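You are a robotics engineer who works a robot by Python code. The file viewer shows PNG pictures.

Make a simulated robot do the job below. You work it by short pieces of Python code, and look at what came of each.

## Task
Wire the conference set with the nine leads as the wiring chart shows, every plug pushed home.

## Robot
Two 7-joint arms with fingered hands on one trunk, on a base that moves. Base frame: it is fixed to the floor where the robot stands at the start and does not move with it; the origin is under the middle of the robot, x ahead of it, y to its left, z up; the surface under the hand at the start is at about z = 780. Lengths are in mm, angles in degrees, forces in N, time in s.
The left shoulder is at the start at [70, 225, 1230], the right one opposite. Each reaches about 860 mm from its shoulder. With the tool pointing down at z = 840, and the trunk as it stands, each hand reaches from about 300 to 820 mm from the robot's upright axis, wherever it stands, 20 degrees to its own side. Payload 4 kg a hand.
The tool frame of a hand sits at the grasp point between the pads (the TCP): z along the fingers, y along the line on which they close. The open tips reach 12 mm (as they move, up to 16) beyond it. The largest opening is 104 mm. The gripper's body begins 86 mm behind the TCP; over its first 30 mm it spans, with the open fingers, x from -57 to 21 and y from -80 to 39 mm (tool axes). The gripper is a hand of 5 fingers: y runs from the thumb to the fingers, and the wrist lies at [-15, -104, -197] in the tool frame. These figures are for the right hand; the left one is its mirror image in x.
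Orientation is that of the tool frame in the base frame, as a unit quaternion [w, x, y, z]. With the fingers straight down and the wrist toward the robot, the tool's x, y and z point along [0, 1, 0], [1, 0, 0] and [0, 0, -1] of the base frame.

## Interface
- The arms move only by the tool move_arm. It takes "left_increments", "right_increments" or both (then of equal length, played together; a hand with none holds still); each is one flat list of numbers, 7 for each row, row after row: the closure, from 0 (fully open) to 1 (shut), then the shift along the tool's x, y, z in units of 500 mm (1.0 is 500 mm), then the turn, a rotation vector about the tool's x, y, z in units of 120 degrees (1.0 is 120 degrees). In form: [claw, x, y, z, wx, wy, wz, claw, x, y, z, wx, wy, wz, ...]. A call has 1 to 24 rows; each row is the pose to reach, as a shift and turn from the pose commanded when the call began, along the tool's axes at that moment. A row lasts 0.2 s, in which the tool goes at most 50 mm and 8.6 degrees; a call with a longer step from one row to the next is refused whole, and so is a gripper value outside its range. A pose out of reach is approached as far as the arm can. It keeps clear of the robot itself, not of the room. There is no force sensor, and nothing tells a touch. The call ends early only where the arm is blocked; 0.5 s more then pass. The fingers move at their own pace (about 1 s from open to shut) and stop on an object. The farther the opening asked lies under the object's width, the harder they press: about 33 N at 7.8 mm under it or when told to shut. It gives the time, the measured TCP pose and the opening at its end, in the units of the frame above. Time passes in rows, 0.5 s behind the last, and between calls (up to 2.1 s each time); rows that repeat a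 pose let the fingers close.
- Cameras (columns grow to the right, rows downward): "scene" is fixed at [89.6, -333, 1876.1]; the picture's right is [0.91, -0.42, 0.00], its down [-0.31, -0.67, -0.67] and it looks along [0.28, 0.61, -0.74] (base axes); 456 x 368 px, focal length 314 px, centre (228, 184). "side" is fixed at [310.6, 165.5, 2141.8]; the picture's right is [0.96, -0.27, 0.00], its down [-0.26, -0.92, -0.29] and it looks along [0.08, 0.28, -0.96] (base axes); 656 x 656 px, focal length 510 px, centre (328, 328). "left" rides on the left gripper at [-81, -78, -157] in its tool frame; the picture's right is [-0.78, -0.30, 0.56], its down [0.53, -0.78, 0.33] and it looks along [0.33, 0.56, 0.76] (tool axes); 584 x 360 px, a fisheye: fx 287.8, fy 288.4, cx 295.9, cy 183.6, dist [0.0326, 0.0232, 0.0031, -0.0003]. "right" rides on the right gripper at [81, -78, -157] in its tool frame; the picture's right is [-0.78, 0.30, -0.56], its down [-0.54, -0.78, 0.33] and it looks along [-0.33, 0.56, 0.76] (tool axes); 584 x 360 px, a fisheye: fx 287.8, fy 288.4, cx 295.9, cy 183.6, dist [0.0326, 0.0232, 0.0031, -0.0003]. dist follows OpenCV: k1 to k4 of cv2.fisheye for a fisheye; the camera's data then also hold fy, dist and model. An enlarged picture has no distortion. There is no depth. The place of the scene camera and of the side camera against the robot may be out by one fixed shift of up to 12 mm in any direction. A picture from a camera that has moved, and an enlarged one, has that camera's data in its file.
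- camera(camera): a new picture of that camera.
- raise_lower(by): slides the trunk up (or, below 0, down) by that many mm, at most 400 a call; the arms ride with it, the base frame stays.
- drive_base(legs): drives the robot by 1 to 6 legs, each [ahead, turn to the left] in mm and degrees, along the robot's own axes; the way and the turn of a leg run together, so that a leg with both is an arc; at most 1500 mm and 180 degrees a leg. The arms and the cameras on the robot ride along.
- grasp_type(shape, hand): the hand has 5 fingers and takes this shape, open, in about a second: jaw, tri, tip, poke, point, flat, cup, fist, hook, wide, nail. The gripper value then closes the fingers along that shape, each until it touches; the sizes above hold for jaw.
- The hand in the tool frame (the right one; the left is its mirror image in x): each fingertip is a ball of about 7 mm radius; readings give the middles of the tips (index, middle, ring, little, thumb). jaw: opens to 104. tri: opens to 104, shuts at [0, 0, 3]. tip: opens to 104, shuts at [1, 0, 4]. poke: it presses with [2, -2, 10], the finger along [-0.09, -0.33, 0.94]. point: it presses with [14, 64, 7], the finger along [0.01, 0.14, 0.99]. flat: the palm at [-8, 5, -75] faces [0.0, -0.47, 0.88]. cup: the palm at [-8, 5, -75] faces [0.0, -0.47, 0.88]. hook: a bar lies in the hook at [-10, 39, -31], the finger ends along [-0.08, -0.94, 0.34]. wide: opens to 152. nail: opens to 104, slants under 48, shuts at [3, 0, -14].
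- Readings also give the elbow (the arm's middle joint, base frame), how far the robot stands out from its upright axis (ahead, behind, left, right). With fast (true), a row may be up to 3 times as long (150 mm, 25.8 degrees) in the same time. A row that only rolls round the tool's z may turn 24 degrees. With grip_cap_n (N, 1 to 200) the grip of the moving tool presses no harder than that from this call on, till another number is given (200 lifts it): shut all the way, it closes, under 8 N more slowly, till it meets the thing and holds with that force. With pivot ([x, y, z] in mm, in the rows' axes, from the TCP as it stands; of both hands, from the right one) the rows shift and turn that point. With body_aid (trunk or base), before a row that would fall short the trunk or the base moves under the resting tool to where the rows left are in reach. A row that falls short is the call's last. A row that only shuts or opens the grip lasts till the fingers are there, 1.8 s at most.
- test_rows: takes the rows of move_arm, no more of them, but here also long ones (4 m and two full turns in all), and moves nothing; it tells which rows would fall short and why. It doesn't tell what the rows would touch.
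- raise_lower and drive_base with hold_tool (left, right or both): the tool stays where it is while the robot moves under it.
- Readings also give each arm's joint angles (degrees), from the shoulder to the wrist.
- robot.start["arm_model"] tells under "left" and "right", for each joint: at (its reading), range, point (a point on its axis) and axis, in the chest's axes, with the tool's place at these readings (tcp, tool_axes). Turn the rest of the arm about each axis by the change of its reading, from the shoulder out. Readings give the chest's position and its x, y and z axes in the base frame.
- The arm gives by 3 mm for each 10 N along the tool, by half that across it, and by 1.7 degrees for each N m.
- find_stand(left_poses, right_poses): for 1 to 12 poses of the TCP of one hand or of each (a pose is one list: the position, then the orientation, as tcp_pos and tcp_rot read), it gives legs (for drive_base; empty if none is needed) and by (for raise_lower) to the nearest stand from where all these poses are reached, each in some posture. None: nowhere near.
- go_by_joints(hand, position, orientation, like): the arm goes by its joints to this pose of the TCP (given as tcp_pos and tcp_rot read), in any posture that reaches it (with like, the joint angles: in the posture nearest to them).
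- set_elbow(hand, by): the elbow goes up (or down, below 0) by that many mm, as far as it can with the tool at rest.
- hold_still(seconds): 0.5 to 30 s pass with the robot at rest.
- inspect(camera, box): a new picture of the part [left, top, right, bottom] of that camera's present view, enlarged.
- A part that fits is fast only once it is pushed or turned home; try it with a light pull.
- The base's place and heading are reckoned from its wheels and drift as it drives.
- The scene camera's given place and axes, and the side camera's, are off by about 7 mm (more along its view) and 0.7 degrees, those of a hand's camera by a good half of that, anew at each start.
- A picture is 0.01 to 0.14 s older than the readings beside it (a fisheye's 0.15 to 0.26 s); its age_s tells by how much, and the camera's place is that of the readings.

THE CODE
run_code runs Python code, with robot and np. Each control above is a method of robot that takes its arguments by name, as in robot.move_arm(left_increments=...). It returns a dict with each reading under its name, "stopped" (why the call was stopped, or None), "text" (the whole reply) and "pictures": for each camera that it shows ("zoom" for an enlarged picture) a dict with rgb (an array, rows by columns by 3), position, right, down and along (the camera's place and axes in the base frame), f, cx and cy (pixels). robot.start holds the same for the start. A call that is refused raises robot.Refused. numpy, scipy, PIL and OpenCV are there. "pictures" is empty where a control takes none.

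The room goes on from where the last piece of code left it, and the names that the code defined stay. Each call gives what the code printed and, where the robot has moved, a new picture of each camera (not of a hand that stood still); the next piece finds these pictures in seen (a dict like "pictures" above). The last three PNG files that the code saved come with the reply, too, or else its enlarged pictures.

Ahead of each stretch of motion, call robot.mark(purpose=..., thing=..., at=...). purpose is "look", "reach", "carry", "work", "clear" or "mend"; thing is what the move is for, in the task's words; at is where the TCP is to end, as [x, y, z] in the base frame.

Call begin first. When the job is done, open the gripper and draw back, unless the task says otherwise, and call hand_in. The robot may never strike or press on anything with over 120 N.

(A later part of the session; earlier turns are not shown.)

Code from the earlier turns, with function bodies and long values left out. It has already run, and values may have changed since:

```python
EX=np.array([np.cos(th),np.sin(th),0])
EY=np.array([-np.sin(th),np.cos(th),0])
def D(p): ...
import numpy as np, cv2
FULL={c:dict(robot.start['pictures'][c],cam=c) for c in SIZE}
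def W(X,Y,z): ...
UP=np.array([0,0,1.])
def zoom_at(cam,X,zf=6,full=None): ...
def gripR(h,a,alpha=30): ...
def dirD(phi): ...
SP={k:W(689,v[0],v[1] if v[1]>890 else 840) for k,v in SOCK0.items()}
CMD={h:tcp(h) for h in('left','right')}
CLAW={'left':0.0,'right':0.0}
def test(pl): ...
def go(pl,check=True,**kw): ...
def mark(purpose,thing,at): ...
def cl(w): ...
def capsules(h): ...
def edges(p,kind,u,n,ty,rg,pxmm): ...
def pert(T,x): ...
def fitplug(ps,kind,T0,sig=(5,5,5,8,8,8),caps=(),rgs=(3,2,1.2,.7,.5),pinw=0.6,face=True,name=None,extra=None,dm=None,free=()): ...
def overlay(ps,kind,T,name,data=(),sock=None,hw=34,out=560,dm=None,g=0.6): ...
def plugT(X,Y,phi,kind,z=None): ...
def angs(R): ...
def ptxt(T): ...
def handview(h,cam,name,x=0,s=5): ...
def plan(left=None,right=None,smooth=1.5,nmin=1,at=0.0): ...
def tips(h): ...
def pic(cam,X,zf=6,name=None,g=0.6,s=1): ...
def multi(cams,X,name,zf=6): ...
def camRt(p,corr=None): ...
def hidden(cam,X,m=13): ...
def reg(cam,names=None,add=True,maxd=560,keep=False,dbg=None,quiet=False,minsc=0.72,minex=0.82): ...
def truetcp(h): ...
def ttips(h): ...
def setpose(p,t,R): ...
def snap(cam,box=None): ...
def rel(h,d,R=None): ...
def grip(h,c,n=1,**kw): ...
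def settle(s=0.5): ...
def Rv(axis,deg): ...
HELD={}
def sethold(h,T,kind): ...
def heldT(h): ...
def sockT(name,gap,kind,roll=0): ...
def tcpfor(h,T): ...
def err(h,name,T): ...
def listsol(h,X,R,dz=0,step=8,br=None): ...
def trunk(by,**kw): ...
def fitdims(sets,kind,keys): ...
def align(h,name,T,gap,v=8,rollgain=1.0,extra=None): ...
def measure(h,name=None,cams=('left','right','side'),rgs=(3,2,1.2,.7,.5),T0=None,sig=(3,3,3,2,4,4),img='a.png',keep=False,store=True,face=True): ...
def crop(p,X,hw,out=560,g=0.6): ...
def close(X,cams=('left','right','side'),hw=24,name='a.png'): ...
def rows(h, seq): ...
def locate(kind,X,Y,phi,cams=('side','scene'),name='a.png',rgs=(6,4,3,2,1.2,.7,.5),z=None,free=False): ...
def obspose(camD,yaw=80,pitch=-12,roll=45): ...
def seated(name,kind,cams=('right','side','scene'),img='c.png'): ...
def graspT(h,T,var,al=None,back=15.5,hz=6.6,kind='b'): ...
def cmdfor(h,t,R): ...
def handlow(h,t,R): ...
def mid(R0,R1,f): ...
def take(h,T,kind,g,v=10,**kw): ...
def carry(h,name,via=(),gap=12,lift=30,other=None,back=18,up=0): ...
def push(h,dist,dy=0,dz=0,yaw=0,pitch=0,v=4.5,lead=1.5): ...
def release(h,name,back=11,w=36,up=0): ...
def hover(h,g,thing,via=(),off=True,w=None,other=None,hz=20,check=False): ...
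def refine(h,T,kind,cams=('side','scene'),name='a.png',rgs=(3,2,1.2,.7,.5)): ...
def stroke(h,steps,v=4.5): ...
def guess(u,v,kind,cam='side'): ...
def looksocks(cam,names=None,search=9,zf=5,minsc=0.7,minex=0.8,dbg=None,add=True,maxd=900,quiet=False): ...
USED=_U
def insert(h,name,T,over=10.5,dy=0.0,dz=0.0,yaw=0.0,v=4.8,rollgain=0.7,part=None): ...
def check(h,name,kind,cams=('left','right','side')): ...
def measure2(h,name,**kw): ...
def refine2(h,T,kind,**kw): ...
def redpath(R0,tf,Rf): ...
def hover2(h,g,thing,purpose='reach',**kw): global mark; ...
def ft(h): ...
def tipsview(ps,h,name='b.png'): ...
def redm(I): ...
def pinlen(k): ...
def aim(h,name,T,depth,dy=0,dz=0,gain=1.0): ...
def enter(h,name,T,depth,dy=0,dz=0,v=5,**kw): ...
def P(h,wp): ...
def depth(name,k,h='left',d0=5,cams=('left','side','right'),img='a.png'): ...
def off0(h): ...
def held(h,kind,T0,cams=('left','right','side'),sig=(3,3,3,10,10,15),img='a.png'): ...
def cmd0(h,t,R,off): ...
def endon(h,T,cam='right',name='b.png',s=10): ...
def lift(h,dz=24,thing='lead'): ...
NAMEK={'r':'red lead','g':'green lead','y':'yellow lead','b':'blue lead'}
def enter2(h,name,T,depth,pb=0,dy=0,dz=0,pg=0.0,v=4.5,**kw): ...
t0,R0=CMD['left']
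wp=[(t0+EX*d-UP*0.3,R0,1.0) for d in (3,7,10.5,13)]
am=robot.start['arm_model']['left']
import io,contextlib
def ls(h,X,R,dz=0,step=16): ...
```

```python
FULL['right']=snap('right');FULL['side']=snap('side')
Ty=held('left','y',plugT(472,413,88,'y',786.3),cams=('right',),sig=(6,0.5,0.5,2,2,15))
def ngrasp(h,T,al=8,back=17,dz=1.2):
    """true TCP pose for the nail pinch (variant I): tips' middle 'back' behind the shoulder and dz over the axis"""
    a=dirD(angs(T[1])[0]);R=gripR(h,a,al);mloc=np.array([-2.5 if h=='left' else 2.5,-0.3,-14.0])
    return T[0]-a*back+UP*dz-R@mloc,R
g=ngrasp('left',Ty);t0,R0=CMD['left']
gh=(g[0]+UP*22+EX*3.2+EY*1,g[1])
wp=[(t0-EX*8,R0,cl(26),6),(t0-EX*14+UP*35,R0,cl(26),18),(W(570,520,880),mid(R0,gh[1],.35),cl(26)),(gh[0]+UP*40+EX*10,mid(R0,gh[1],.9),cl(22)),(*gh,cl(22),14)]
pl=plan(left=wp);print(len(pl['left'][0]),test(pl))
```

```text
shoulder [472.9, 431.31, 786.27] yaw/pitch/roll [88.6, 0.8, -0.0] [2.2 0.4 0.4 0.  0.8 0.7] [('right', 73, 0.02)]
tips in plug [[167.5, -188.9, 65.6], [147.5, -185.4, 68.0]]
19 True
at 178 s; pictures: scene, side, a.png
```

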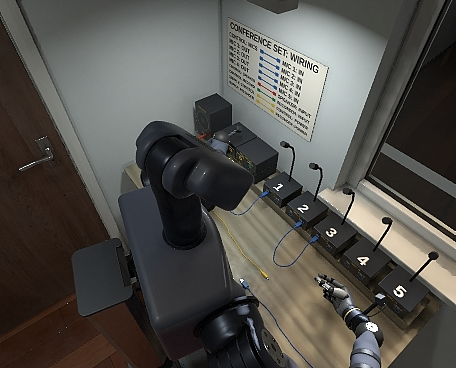

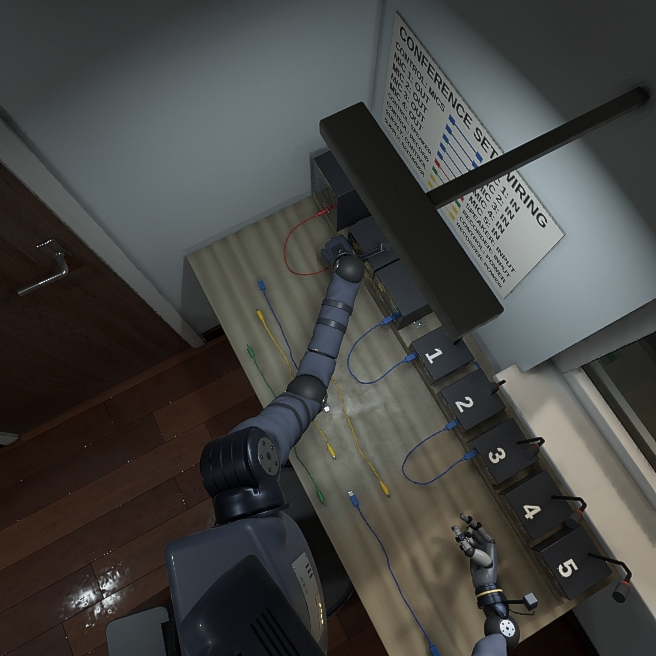

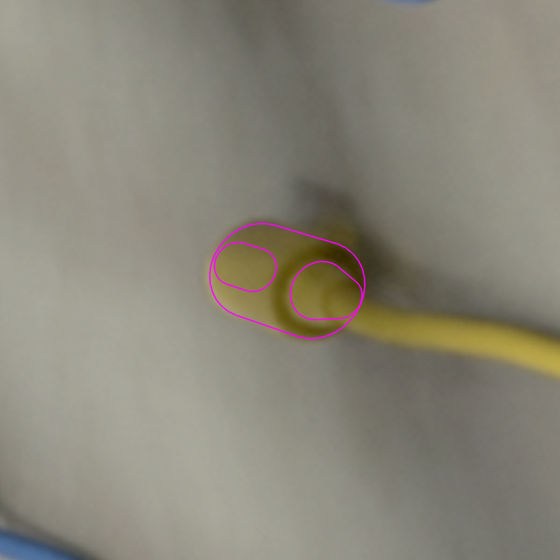

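```python
Ty=plugT(472.5,414,88.5,'y',786.3)
def letgo(h,name,back=8,w=26,up=30):
    t0,R0=CMD[h];USED.add(name);HELD.pop(h,None)
    mark('clear','plug in '+name,t0-EX*(back+5)+UP*up)
    return go(P(h,[(t0-EX*back*0.6,R0,CLAW[h]),(t0-EX*back,R0,cl(w)),(t0-EX*(back+0.5),R0,cl(w)),(t0-EX*(back+2)+UP*up*0.35,R0,cl(w)),(t0-EX*(back+6)+UP*up,R0,cl(w))]))
letgo('left','cspk')
g=ngrasp('left',Ty);t0,R0=CMD['left']
gh=cmdfor('left',g[0]+UP*22,g[1])
wp=[(W(575,525,885),mid(R0,gh[1],.3),cl(26)),(gh[0]+UP*40+EX*10,mid(R0,gh[1],.9),cl(22)),(*gh,cl(22),14)]
mark('reach','yellow lead',gh[0])
go(plan(left=wp));settle()
T=held('left','y',Ty,sig=(4,4,0.7,2,2,15))
seated('cspk','r',cams=('side','right','left'))
```

```text
left tcp [658.6 585.1 870.2] off cmd [-2.89, -1.57, -0.61] 0.33 deg w 27.1 q [22, 19, 54, 75, -26, -68, 49] elb [ 377  268 1010] chest z 1290.1 t 179.8
left tcp [472.7 409.9 797.9] off cmd [-2.22, -1.47, 1.1] 0.21 deg w 21.6 q [20, -2, 56, 86, -51, -115, 130] elb [343 157 980] chest z 1290.2 t 183.5
shoulder [472.88, 435.84, 785.83] yaw/pitch/roll [86.7, 1.5, 0.0] [0.5 0.4 0.4 0.  0.7 0.4] [('left', 130, 0.23), ('right', 74, 0.09)]
tips in plug [[-24.1, 15.9, 25.0], [-24.2, -20.1, 27.1]]
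cspk shoulder off socket [-0.55, 0.12, -0.08] [-0.7, 0.9, 0.0] sd 0.35 [('side', 79, 0.07), ('right', 84, 0.07)]
at 184 s; pictures: scene, left, side, a.png, c.png
```

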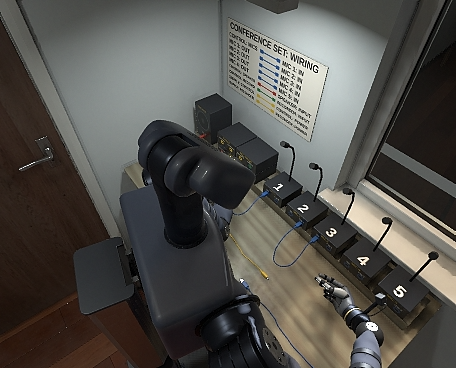

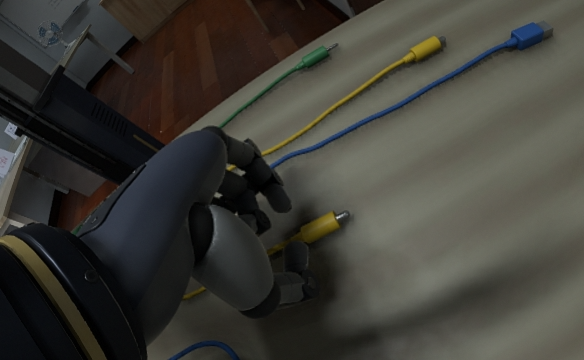

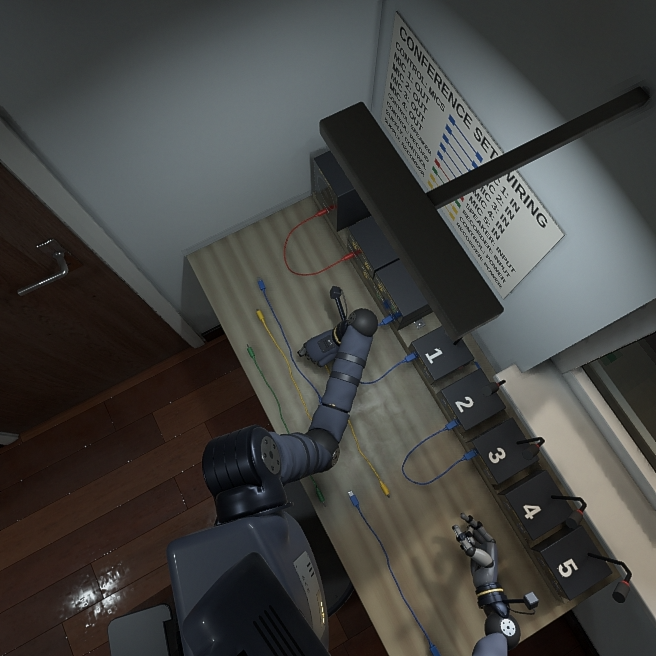

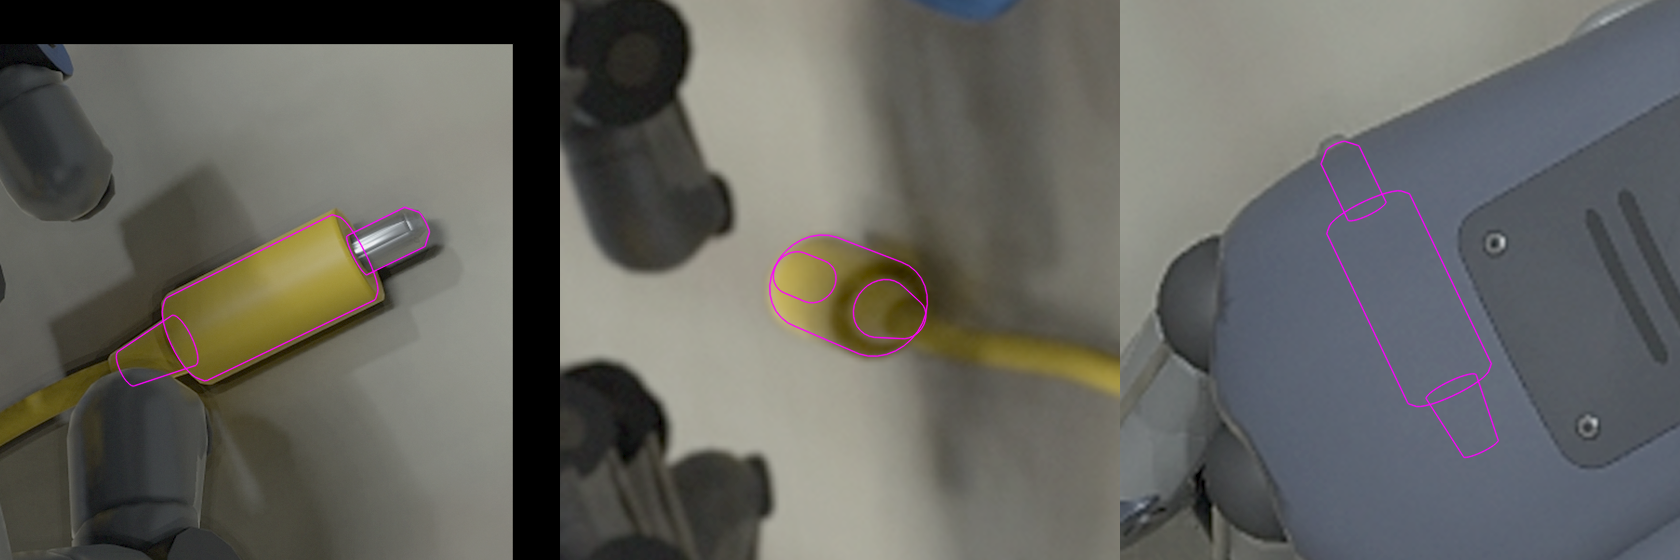

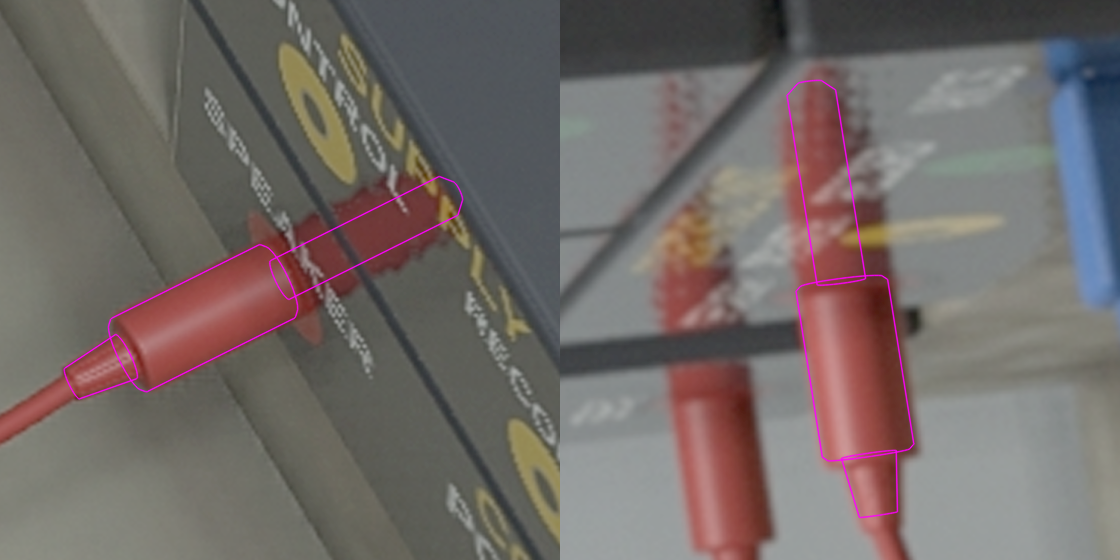

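```python
def ntake(h,T,kind,back=17,dz=1.0,cap=12,w=None,dl=0,purpose='reach',cams=('left','right','side'),yawfix=True):
    t0,R0=CMD[h];a=dirD(angs(T[1])[0]);ly=np.cross(UP,a)
    m=np.mean(ttips(h),0);tgt=T[0]-a*back+ly*dl;tgt[2]=T[0][2]-T[1][2,0]*back+dz
    yv=R0[:,1]*(1 if h=='left' else -1);dyaw=np.degrees(np.arctan2(-(yv@a),yv@ly));Q=Rv(UP,-dyaw if yawfix else 0)
    t1=tgt+Q@(t0-m);R1=Q@R0;d=t1-t0;c=CLAW[h] if w is None else cl(w)
    dh=d-UP*d[2];H=-d[2]
    hs=[H-5,H*0.45,5,1.2,0] if H>12 else [H*.6,1.2,0];fs=[0.5,0.92,1,1,1] if H>12 else [0.8,1,1]
    wp=[(t1+UP*z-dh*(1-f),mid(R0,R1,f),c) for z,f in zip(hs,fs)]+[(t1,R1,c),(t1,R1,1.0)]
    mark(purpose,NAMEK[kind],t1);print('shift',np.round(D(d),1),'dyaw %.1f'%dyaw)
    if not go(P(h,wp),grip_cap_n=cap): return None
    settle();print(ft(h))
    m=np.array(ttips(h)).mean(0)
    Tq=held(h,kind,(T[0]+ly*((m-T[0])@ly),T[1]),cams=cams,sig=(2,2,0.7,3,3,6));sethold(h,Tq,kind);return Tq
R0=CMD['left'][1];print(np.round(D(R0[:,1]),3), np.degrees(np.arctan2(*D(R0[:,1])[[1,0]]))-90)
a=dirD(86.7);ly=np.cross(UP,a);yv=R0[:,1];print(np.degrees(np.arctan2(-(yv@a),yv@ly)))
```

```text
[-1.  0.  0.] 88.49999999999827
1.7999999999982492
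at 184 s; pictures: none, as the robot has not moved
```

```python
def ncarry(h,name,via,gap=10,back=18,dzl=24,other=None,cams=None):
    k=HELD[h][2];tg=cmdfor(h,*tcpfor(h,sockT(name,gap,k,0)))
    mark('carry',NAMEK[k],tg[0])
    if not lift(h,dzl): print('LOST');return None
    t0,R0=CMD[h]
    wp=[(W(*p),mid(R0,tg[1],f)) for p,f in via]+[(tg[0]-EX*back,mid(R0,tg[1],.98)),(*tg,None,14)]
    kw={h:wp}
    if other: kw['right' if h=='left' else 'left']=other
    if not go(plan(**kw)): return None
    print(ft(h))
    return measure2(h,name,**({'cams':cams} if cams else {}))[0]
Tq=ntake('left',T,'y',cams=('left','right'))
import shutil;shutil.copy('a.png','b.png')
if Tq is not None and ft('left')[2]>19:
    T=ncarry('left','cpower',[((510,470,835),.3),((570,510,848),.78)])
```

```text
shift [ -1.6   7.9 -24.9] dyaw 1.8
left tcp [471.3 417.8 773.9] off cmd [-1.97, -1.42, 1.96] 0.21 deg w 10.5 q [19, -1, 57, 82, -49, -110, 130] elb [341 161 983] chest z 1290.2 t 185.8
(array([ -4.2,   9.7, -13.6]), array([ -3.2, -12.7, -16.3]), 22.6, 9.3)
shoulder [476.5, 436.4, 786.48] yaw/pitch/roll [81.9, 1.6, 0.2] [0.5 0.5 0.5 0.  1.2 0.8] [('left', 93, 0.2), ('right', 24, 0.16)]
tips in plug [[-18.3, 12.2, -0.4], [-17.7, -10.2, 2.3]]
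left tcp [468.5 416.7 797.5] off cmd [-4.79, -2.53, 1.56] 0.21 deg w 6.8 q [19, -2, 56, 86, -50, -114, 127] elb [343 160 979] chest z 1290.2 t 187.3
(array([ -4.4,   9.1, -14.1]), array([ -3.5, -12.8, -15.2]), 21.9, 6.8)
left tcp [639.  518.1 839.3] off cmd [-1.9, -0.83, 0.13] 0.29 deg w 6.7 q [13, 19, 36, 80, -25, -82, 70] elb [332 273 992] chest z 1290.0 t 190.5
(array([ -4.4,   9.1, -14.1]), array([ -3.5, -12.8, -15.2]), 21.9, 6.7)
left 0 [0.0, 0.0, 0.0, 0.0, -0.0, 0.0] | right 8 [0.75, -0.73, 1.5, -0.01, 0.17, -0.02] | 
tip off socket (X,Y,z) [-9.9, 1.73, -0.43]  yaw/pitch/roll [-0.2, 1.2, -0.0] sd [0.4, 2.8, 0.6, 0.0, 0.6, 2.9] [('right', 109, 0.09)] [[0.0, 0.0, 0.0], [0.0, 0.0, -0.0], [0.0, 0.0, 0.0]]
moved in hand [0.7, 0.6, -1.2] [-0.0, -0.8, -0.1] tips in plug [[-18.8, 11.0, 1.6], [-17.8, -10.9, 2.7]]
at 191 s; pictures: scene, left, side, b.png, a.png
```

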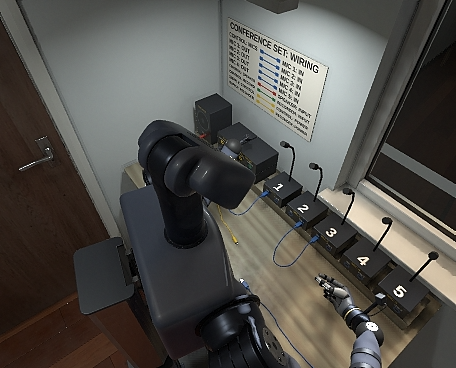

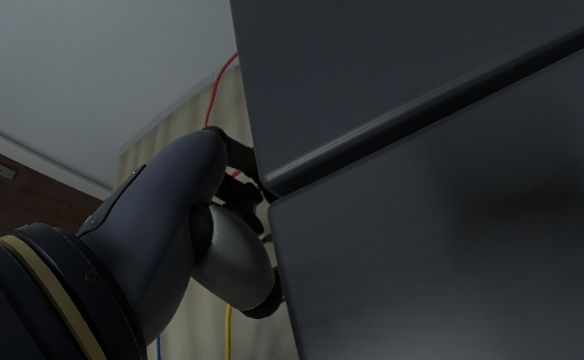

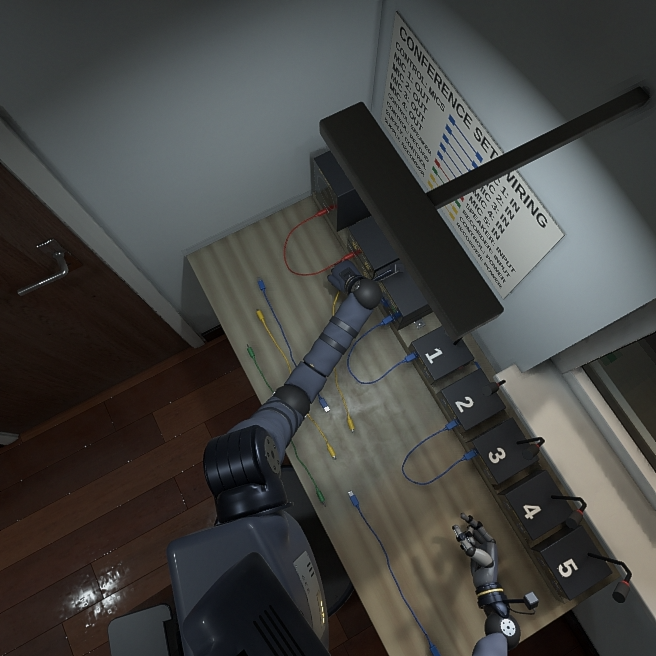

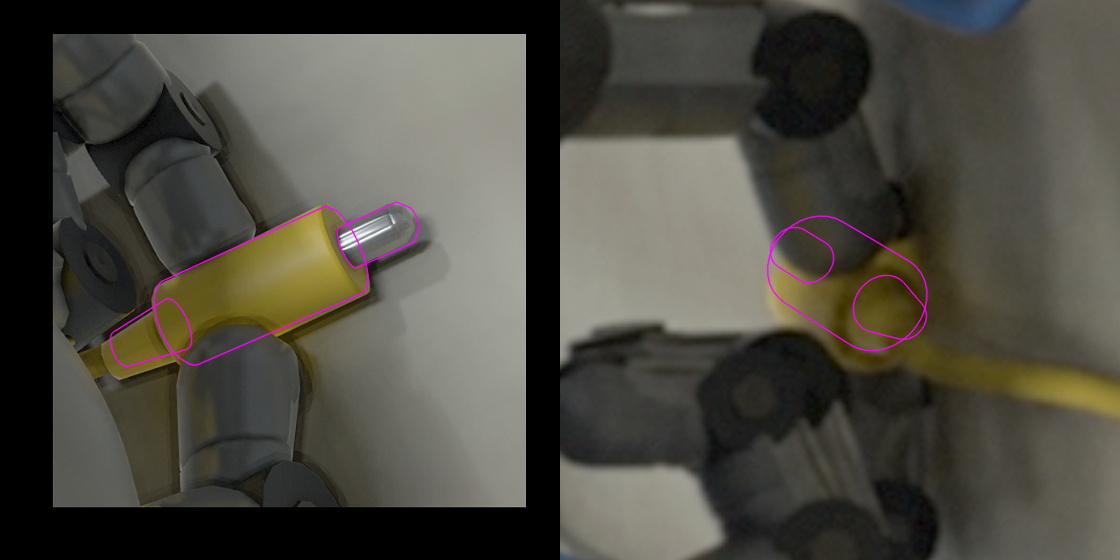

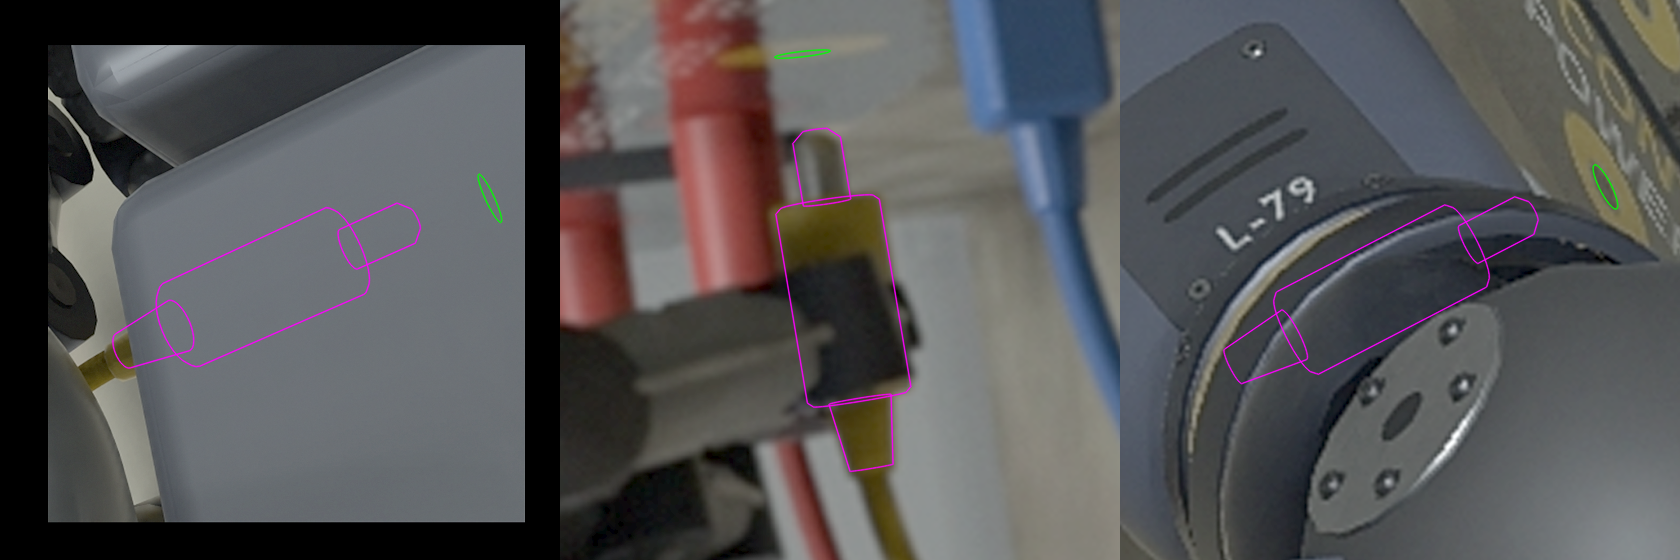

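```python
FULL['scene']=snap('scene')
ps=[zoom_at(c,T[0]) for c in ('scene','left','side')]
overlay(ps,'y',T,'a.png',sock=SP['cpower'],hw=50)
```

```text
at 191 s; pictures: a.png
```

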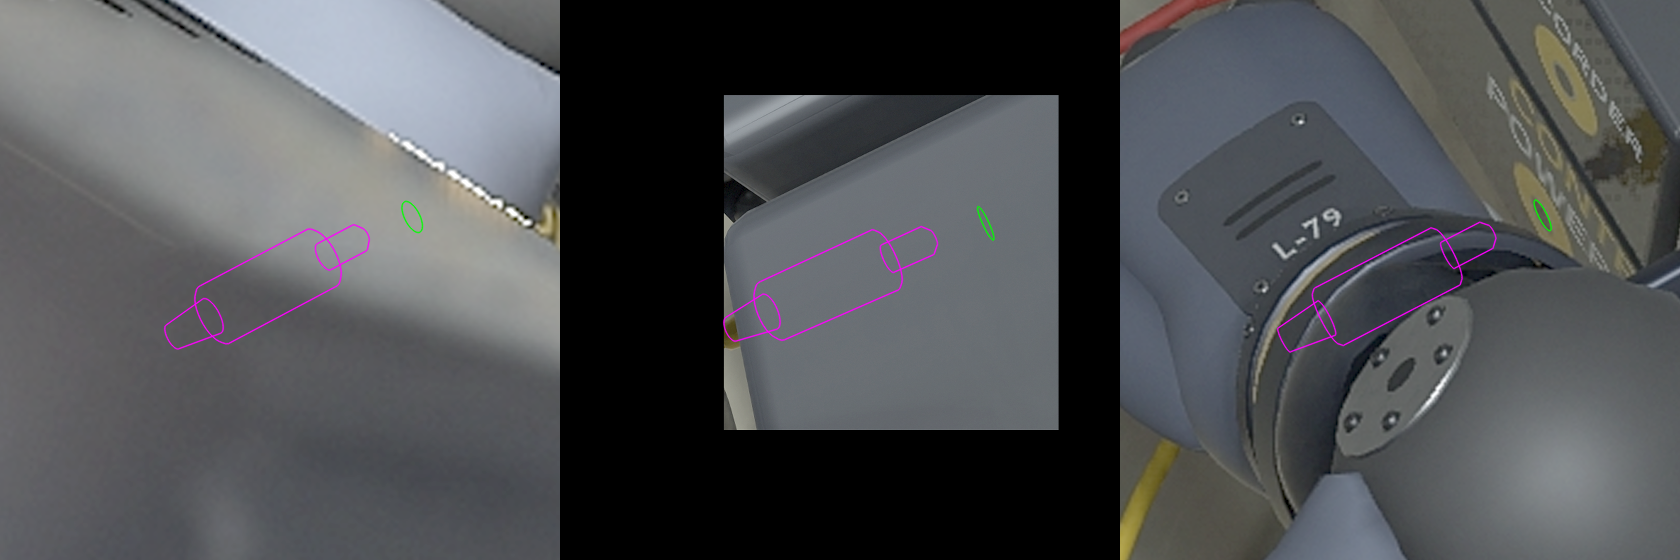

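```python
enter2('left','cpower',T,5,pb=0,pg=1.0,dy=0.5,v=3.5)
print(ft('left'))
T,ps=measure2('left','cpower',cams=('right',))
```

```text
left tcp [651.2 516.3 840.8] off cmd [-4.32, -1.35, 0.62] 0.21 deg w 6.7 q [16, 20, 35, 76, -27, -83, 71] elb [347 280 998] chest z 1290.0 t 192.7
(array([ -4.4,   9.1, -14.1]), array([ -3.5, -12.8, -15.2]), 21.9, 6.7)
right 4 [0.97, -0.45, 1.33, 0.06, 0.1, 0.07] | 
tip off socket (X,Y,z) [2.87, -0.03, -0.75]  yaw/pitch/roll [0.2, -0.5, 0.2] sd [0.5, 2.9, 0.6, 0.0, 0.8, 3.9] [('right', 73, 0.09)] [[-0.0, 0.0, -0.0]]
moved in hand [-0.3, 0.1, -1.1] [-0.0, 0.3, 0.2] tips in plug [[-18.5, 11.0, 2.6], [-17.6, -10.9, 3.7]]
at 193 s; pictures: scene, left, side, a.png
```

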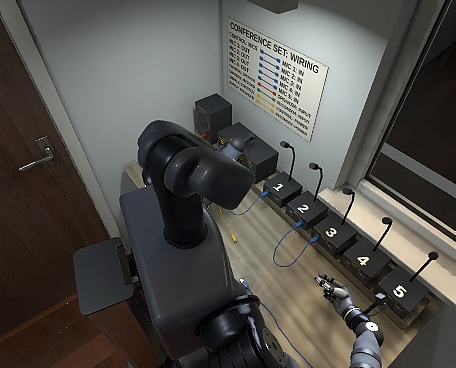

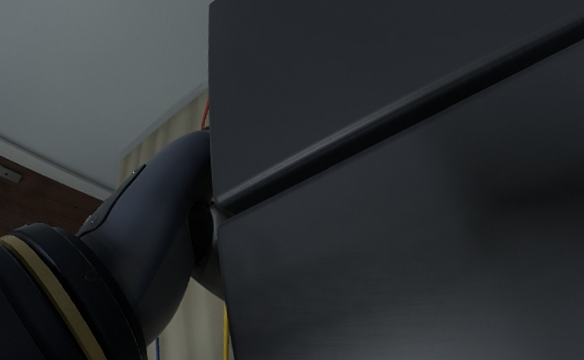

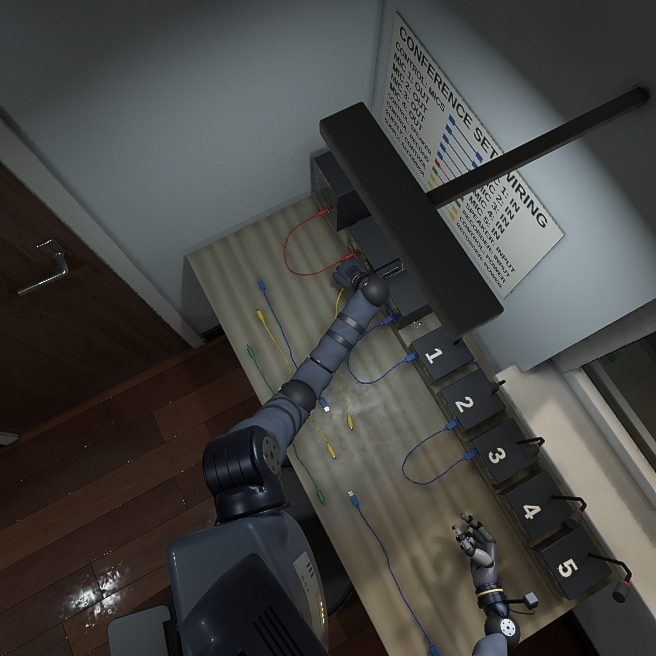

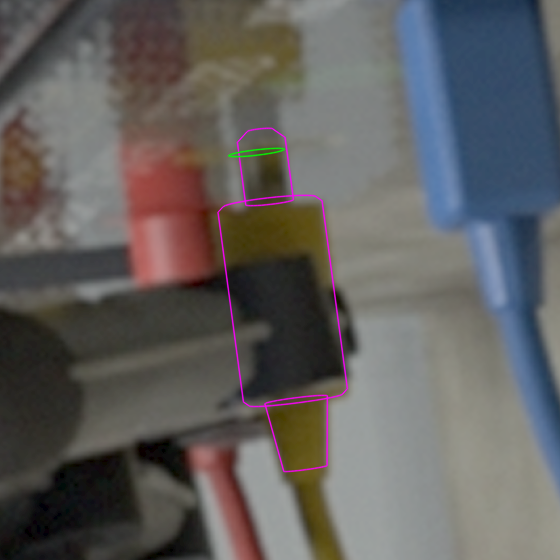

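```python
def firm(h,name,ds,cap=25,dy=0,dz=-0.5,first=True):
    t0,R0=CMD[h];mark('work',NAMEK[HELD[h][2]],t0+EX*ds[-1])
    o=EY*dy+UP*dz
    wp=([(t0+o*0.5,R0,1.0)] if first else [])+[(t0+EX*d+o,R0,1.0) for d in ds]
    go(P(h,wp),grip_cap_n=cap);print(ft(h))
firm('left','cpower',(2.5,5.5,8),dz=0)
T,ps=measure2('left','cpower',cams=('right',))
```

```text
left tcp [655.3 516.4 841. ] off cmd [-8.2, -1.26, 0.82] 0.21 deg w 5.8 q [17, 20, 35, 74, -27, -82, 71] elb [ 353  277 1002] chest z 1290.7 t 194.2
(array([ -3.9,   8.7, -14.2]), array([ -2.1, -12. , -16.1]), 20.9, 5.8)
right 4 [0.88, 0.37, 1.11, 0.01, 0.05, 0.07] | 
tip off socket (X,Y,z) [5.89, 0.58, -0.69]  yaw/pitch/roll [0.1, -1.8, 0.2] sd [0.6, 2.9, 0.6, 0.0, 0.8, 3.9] [('right', 55, 0.08)] [[-0.0, 0.0, 0.0]]
moved in hand [-1.4, 0.3, 0.1] [-0.0, 1.2, -0.1] tips in plug [[-17.7, 10.2, 2.3], [-18.9, -10.3, 3.7]]
at 195 s; pictures: scene, left, side, a.png
```

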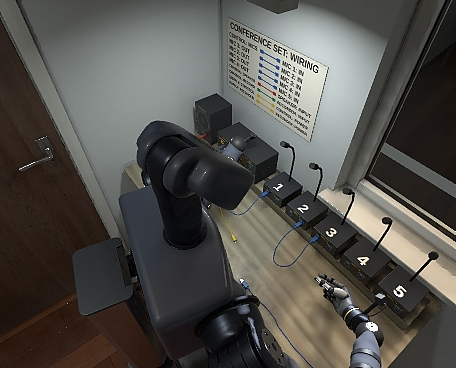

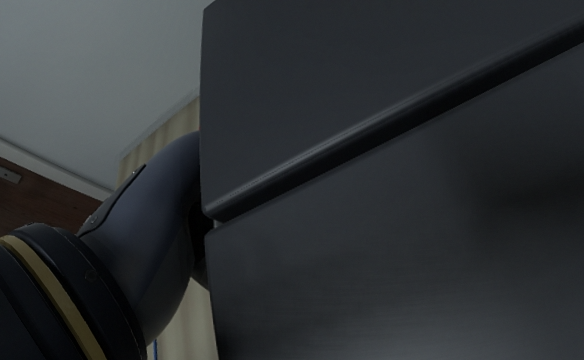

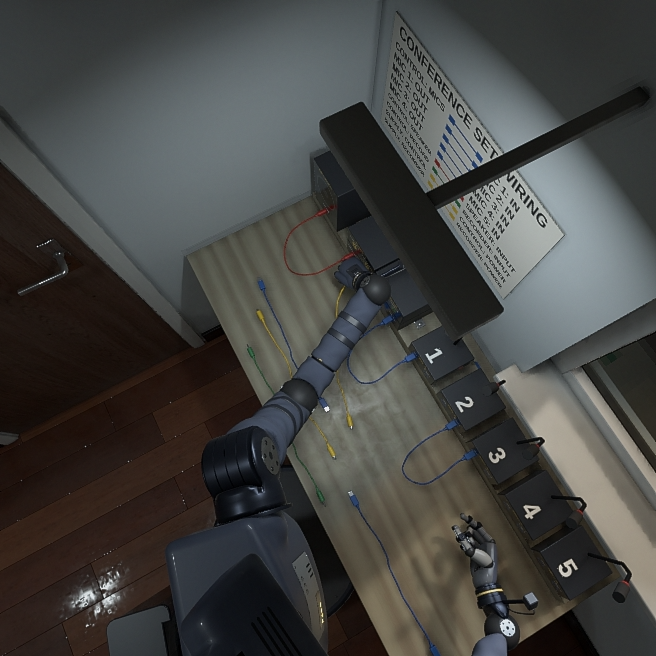

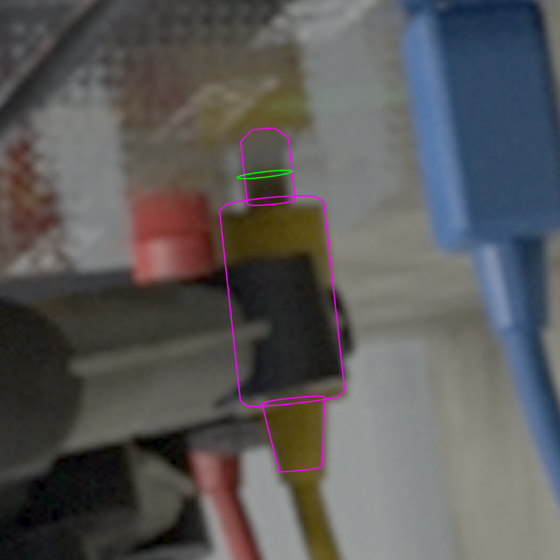

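```python
firm('left','cpower',(3,6,8),dz=0,first=False)
T,ps=measure2('left','cpower',cams=('right',))
```

```text
left tcp [661.3 516.4 839.7] off cmd [-10.16, -1.29, -0.48] 0.25 deg w 5.6 q [18, 20, 34, 72, -28, -82, 72] elb [ 357  278 1006] chest z 1290.2 t 195.6
(array([ -3.9,   8.7, -14.2]), array([ -1.1, -11.7, -15.9]), 20.7, 5.6)
right 5 [0.69, -0.3, 0.72, 0.11, 0.07, 0.11] | 
tip off socket (X,Y,z) [10.24, 1.05, -0.83]  yaw/pitch/roll [0.5, -1.3, 0.1] sd [0.6, 2.9, 0.7, 0.0, 1.0, 3.9] [('right', 37, 0.06)] [[-0.0, 0.0, 0.0]]
moved in hand [-1.5, 0.4, 1.1] [-0.0, -0.5, 0.2] tips in plug [[-16.1, 9.9, 1.3], [-17.4, -10.7, 2.7]]
at 196 s; pictures: scene, left, side, a.png
```

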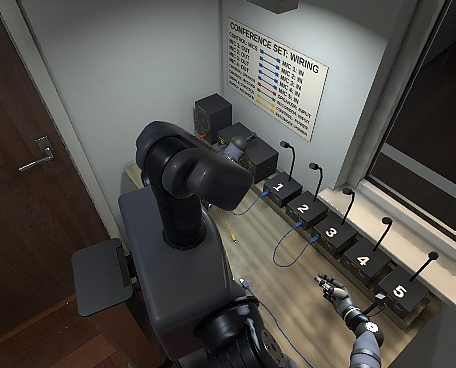

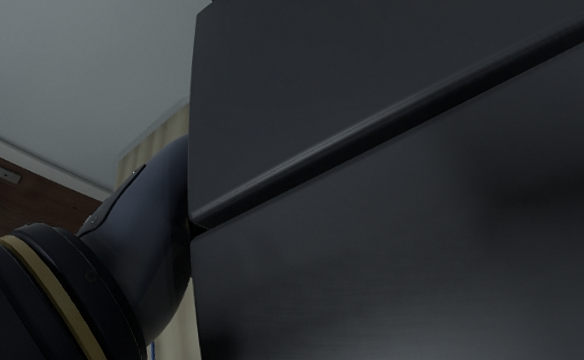

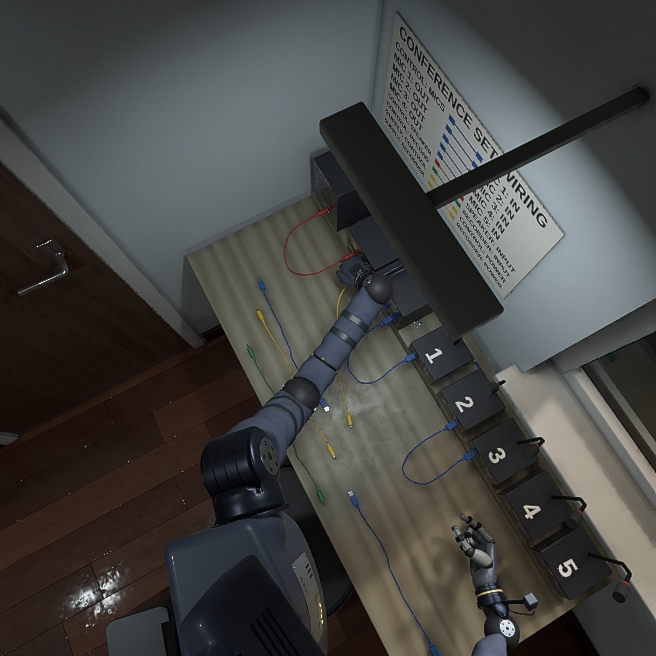

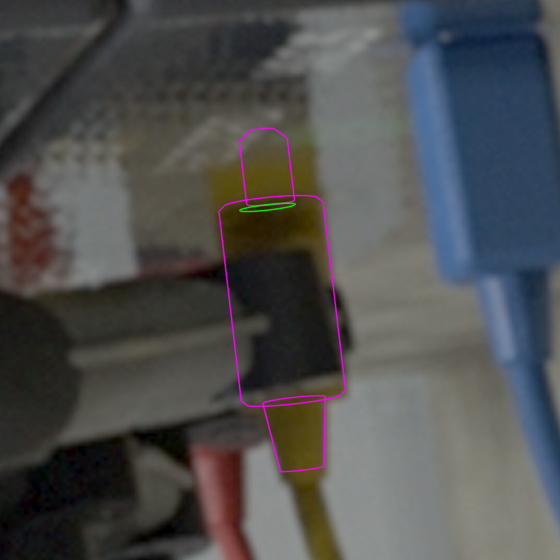

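```python
gs=guess(350,423,'y')
Ty=locate('y',*gs,cams=('side','right','scene'),z=786.5)
g=ngrasp('left',Ty);t0,R0=CMD['left']
gh=(g[0]+UP*22+EX*3.2+EY*1,g[1])
wp=[(t0-EX*14+UP*30,R0,cl(26),18),(W(560,430,890),mid(R0,gh[1],.3),cl(26)),(gh[0]+UP*50+EY*25,mid(R0,gh[1],.88),cl(22)),(*gh,cl(22),14),(gh[0]-UP*24,gh[1])]
pl=plan(left=wp);print(len(pl['left'][0]),test(pl))
pic('side',Ty[0]+EY*60,zf=4,name='b.png')
```

```text
guess [455. 200. 787.] -106
shoulder [450.91, 186.23, 786.27] yaw/pitch/roll [-106.4, -0.6, -0.0] centre [454.6 198.7 786.4] [('side', 143, 0.14), ('right', 101, 0.1), ('scene', 132, 0.15)]
21 True
at 196 s; pictures: scene, side, a.png, b.png
```

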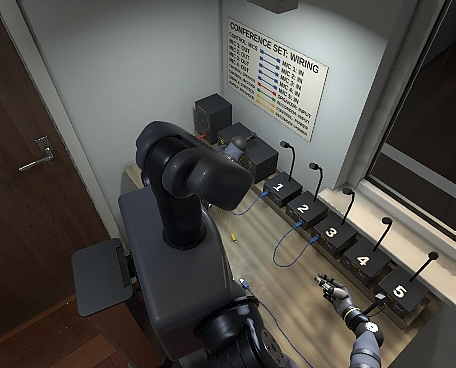

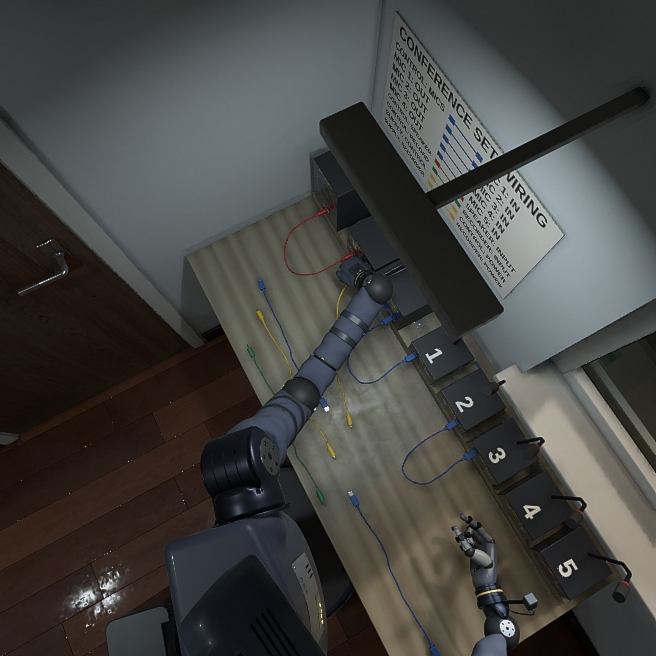

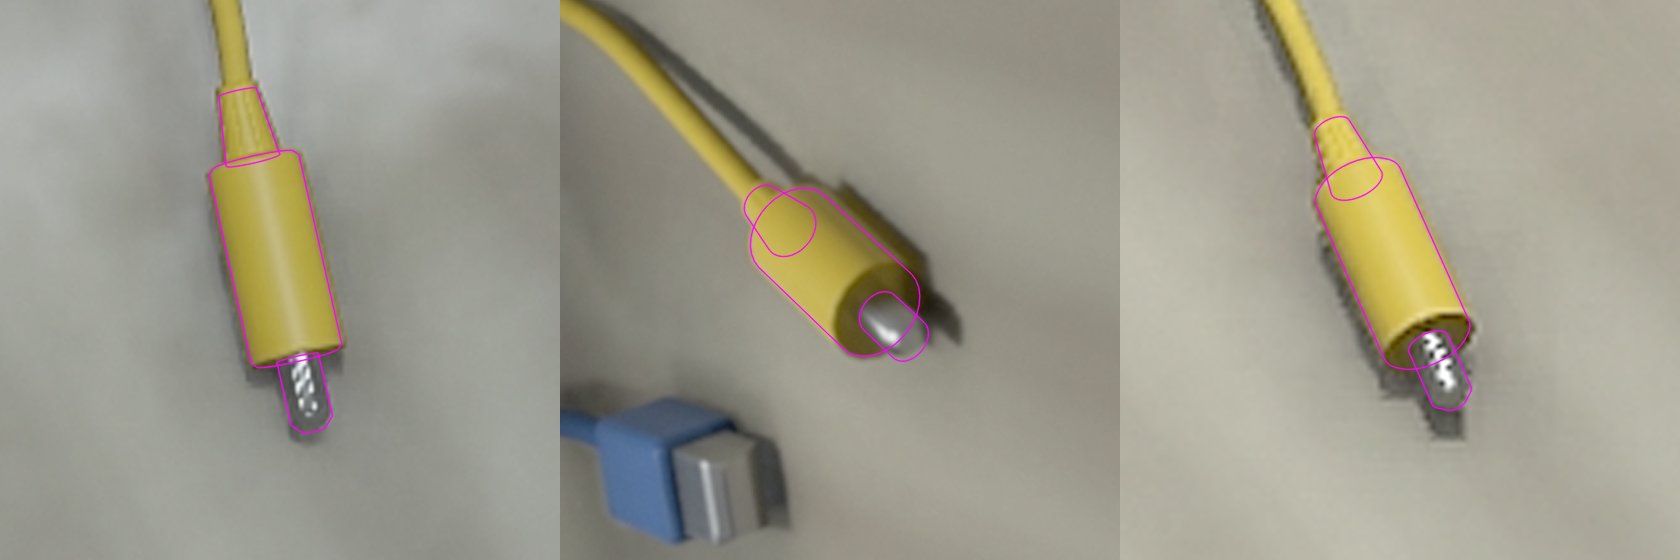

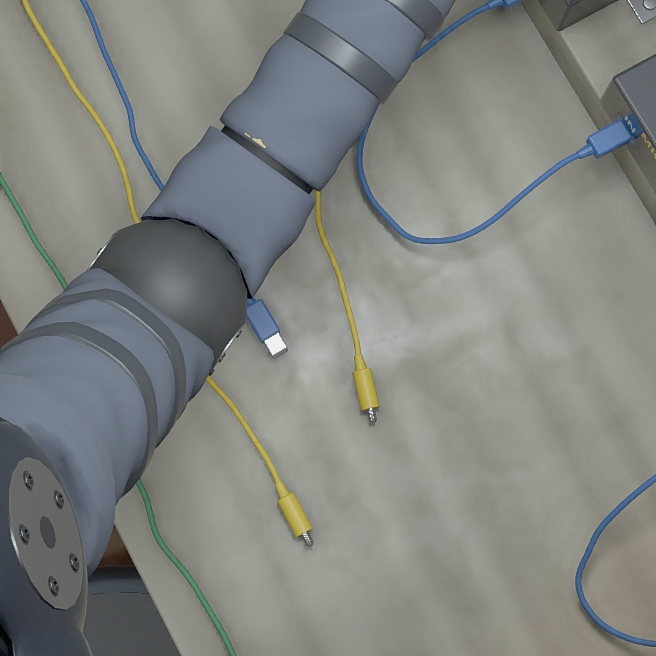

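```python
def nhover(h,T,kind,via,w=22,hz=22,cams=('left','right','side'),al=8,other=None,w0=26):
    g=ngrasp(h,T,al=al);t0,R0=CMD[h];gh=cmdfor(h,g[0]+UP*hz,g[1])
    wp=[(W(*p),mid(R0,gh[1],f),cl(w0)) for p,f in via]
    prev=wp[-1][0] if wp else t0;dv=prev-gh[0];dv[2]=0;dv*=min(1,22/np.linalg.norm(dv))
    wp+=[(gh[0]+UP*38+dv,mid(R0,gh[1],.93),cl(w)),(*gh,cl(w),14)]
    mark('reach',NAMEK[kind],gh[0]);kw={h:wp}
    if other: kw['right' if h=='left' else 'left']=other
    if not go(plan(**kw)): return None
    settle();return held(h,kind,T,sig=(3,3,0.7,2,2,15),cams=cams)
letgo('left','cpower',back=8)
T=nhover('left',Ty,'y',[((560,430,890),.3)])
seated('cpower','y',cams=('side','right','left'))
```

```text
left tcp [655.4 516.3 870.8] off cmd [-2.12, -1.38, 0.62] 0.11 deg w 25.5 q [17, 20, 35, 80, -27, -87, 68] elb [ 354  279 1001] chest z 1289.8 t 197.6
left tcp [456.4 202.6 795. ] off cmd [-1.85, -1.69, 0.36] 0.32 deg w 22.6 q [-42, 25, 9, 122, 32, -43, 2] elb [  75  359 1054] chest z 1289.9 t 201.7
shoulder [451.03, 186.43, 785.95] yaw/pitch/roll [-107.0, 0.7, 0.0] [0.2 0.2 0.4 0.  0.4 0.3] [('left', 101, 0.13), ('right', 84, 0.08), ('side', 97, 0.08)]
tips in plug [[-15.9, 18.2, 23.2], [-17.6, -18.3, 24.9]]
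cpower shoulder off socket [0.42, 0.06, 0.18] [-1.6, 0.2, 0.0] sd 0.31 [('side', 76, 0.19), ('right', 55, 0.05)]
at 202 s; pictures: scene, left, side, a.png, c.png
```

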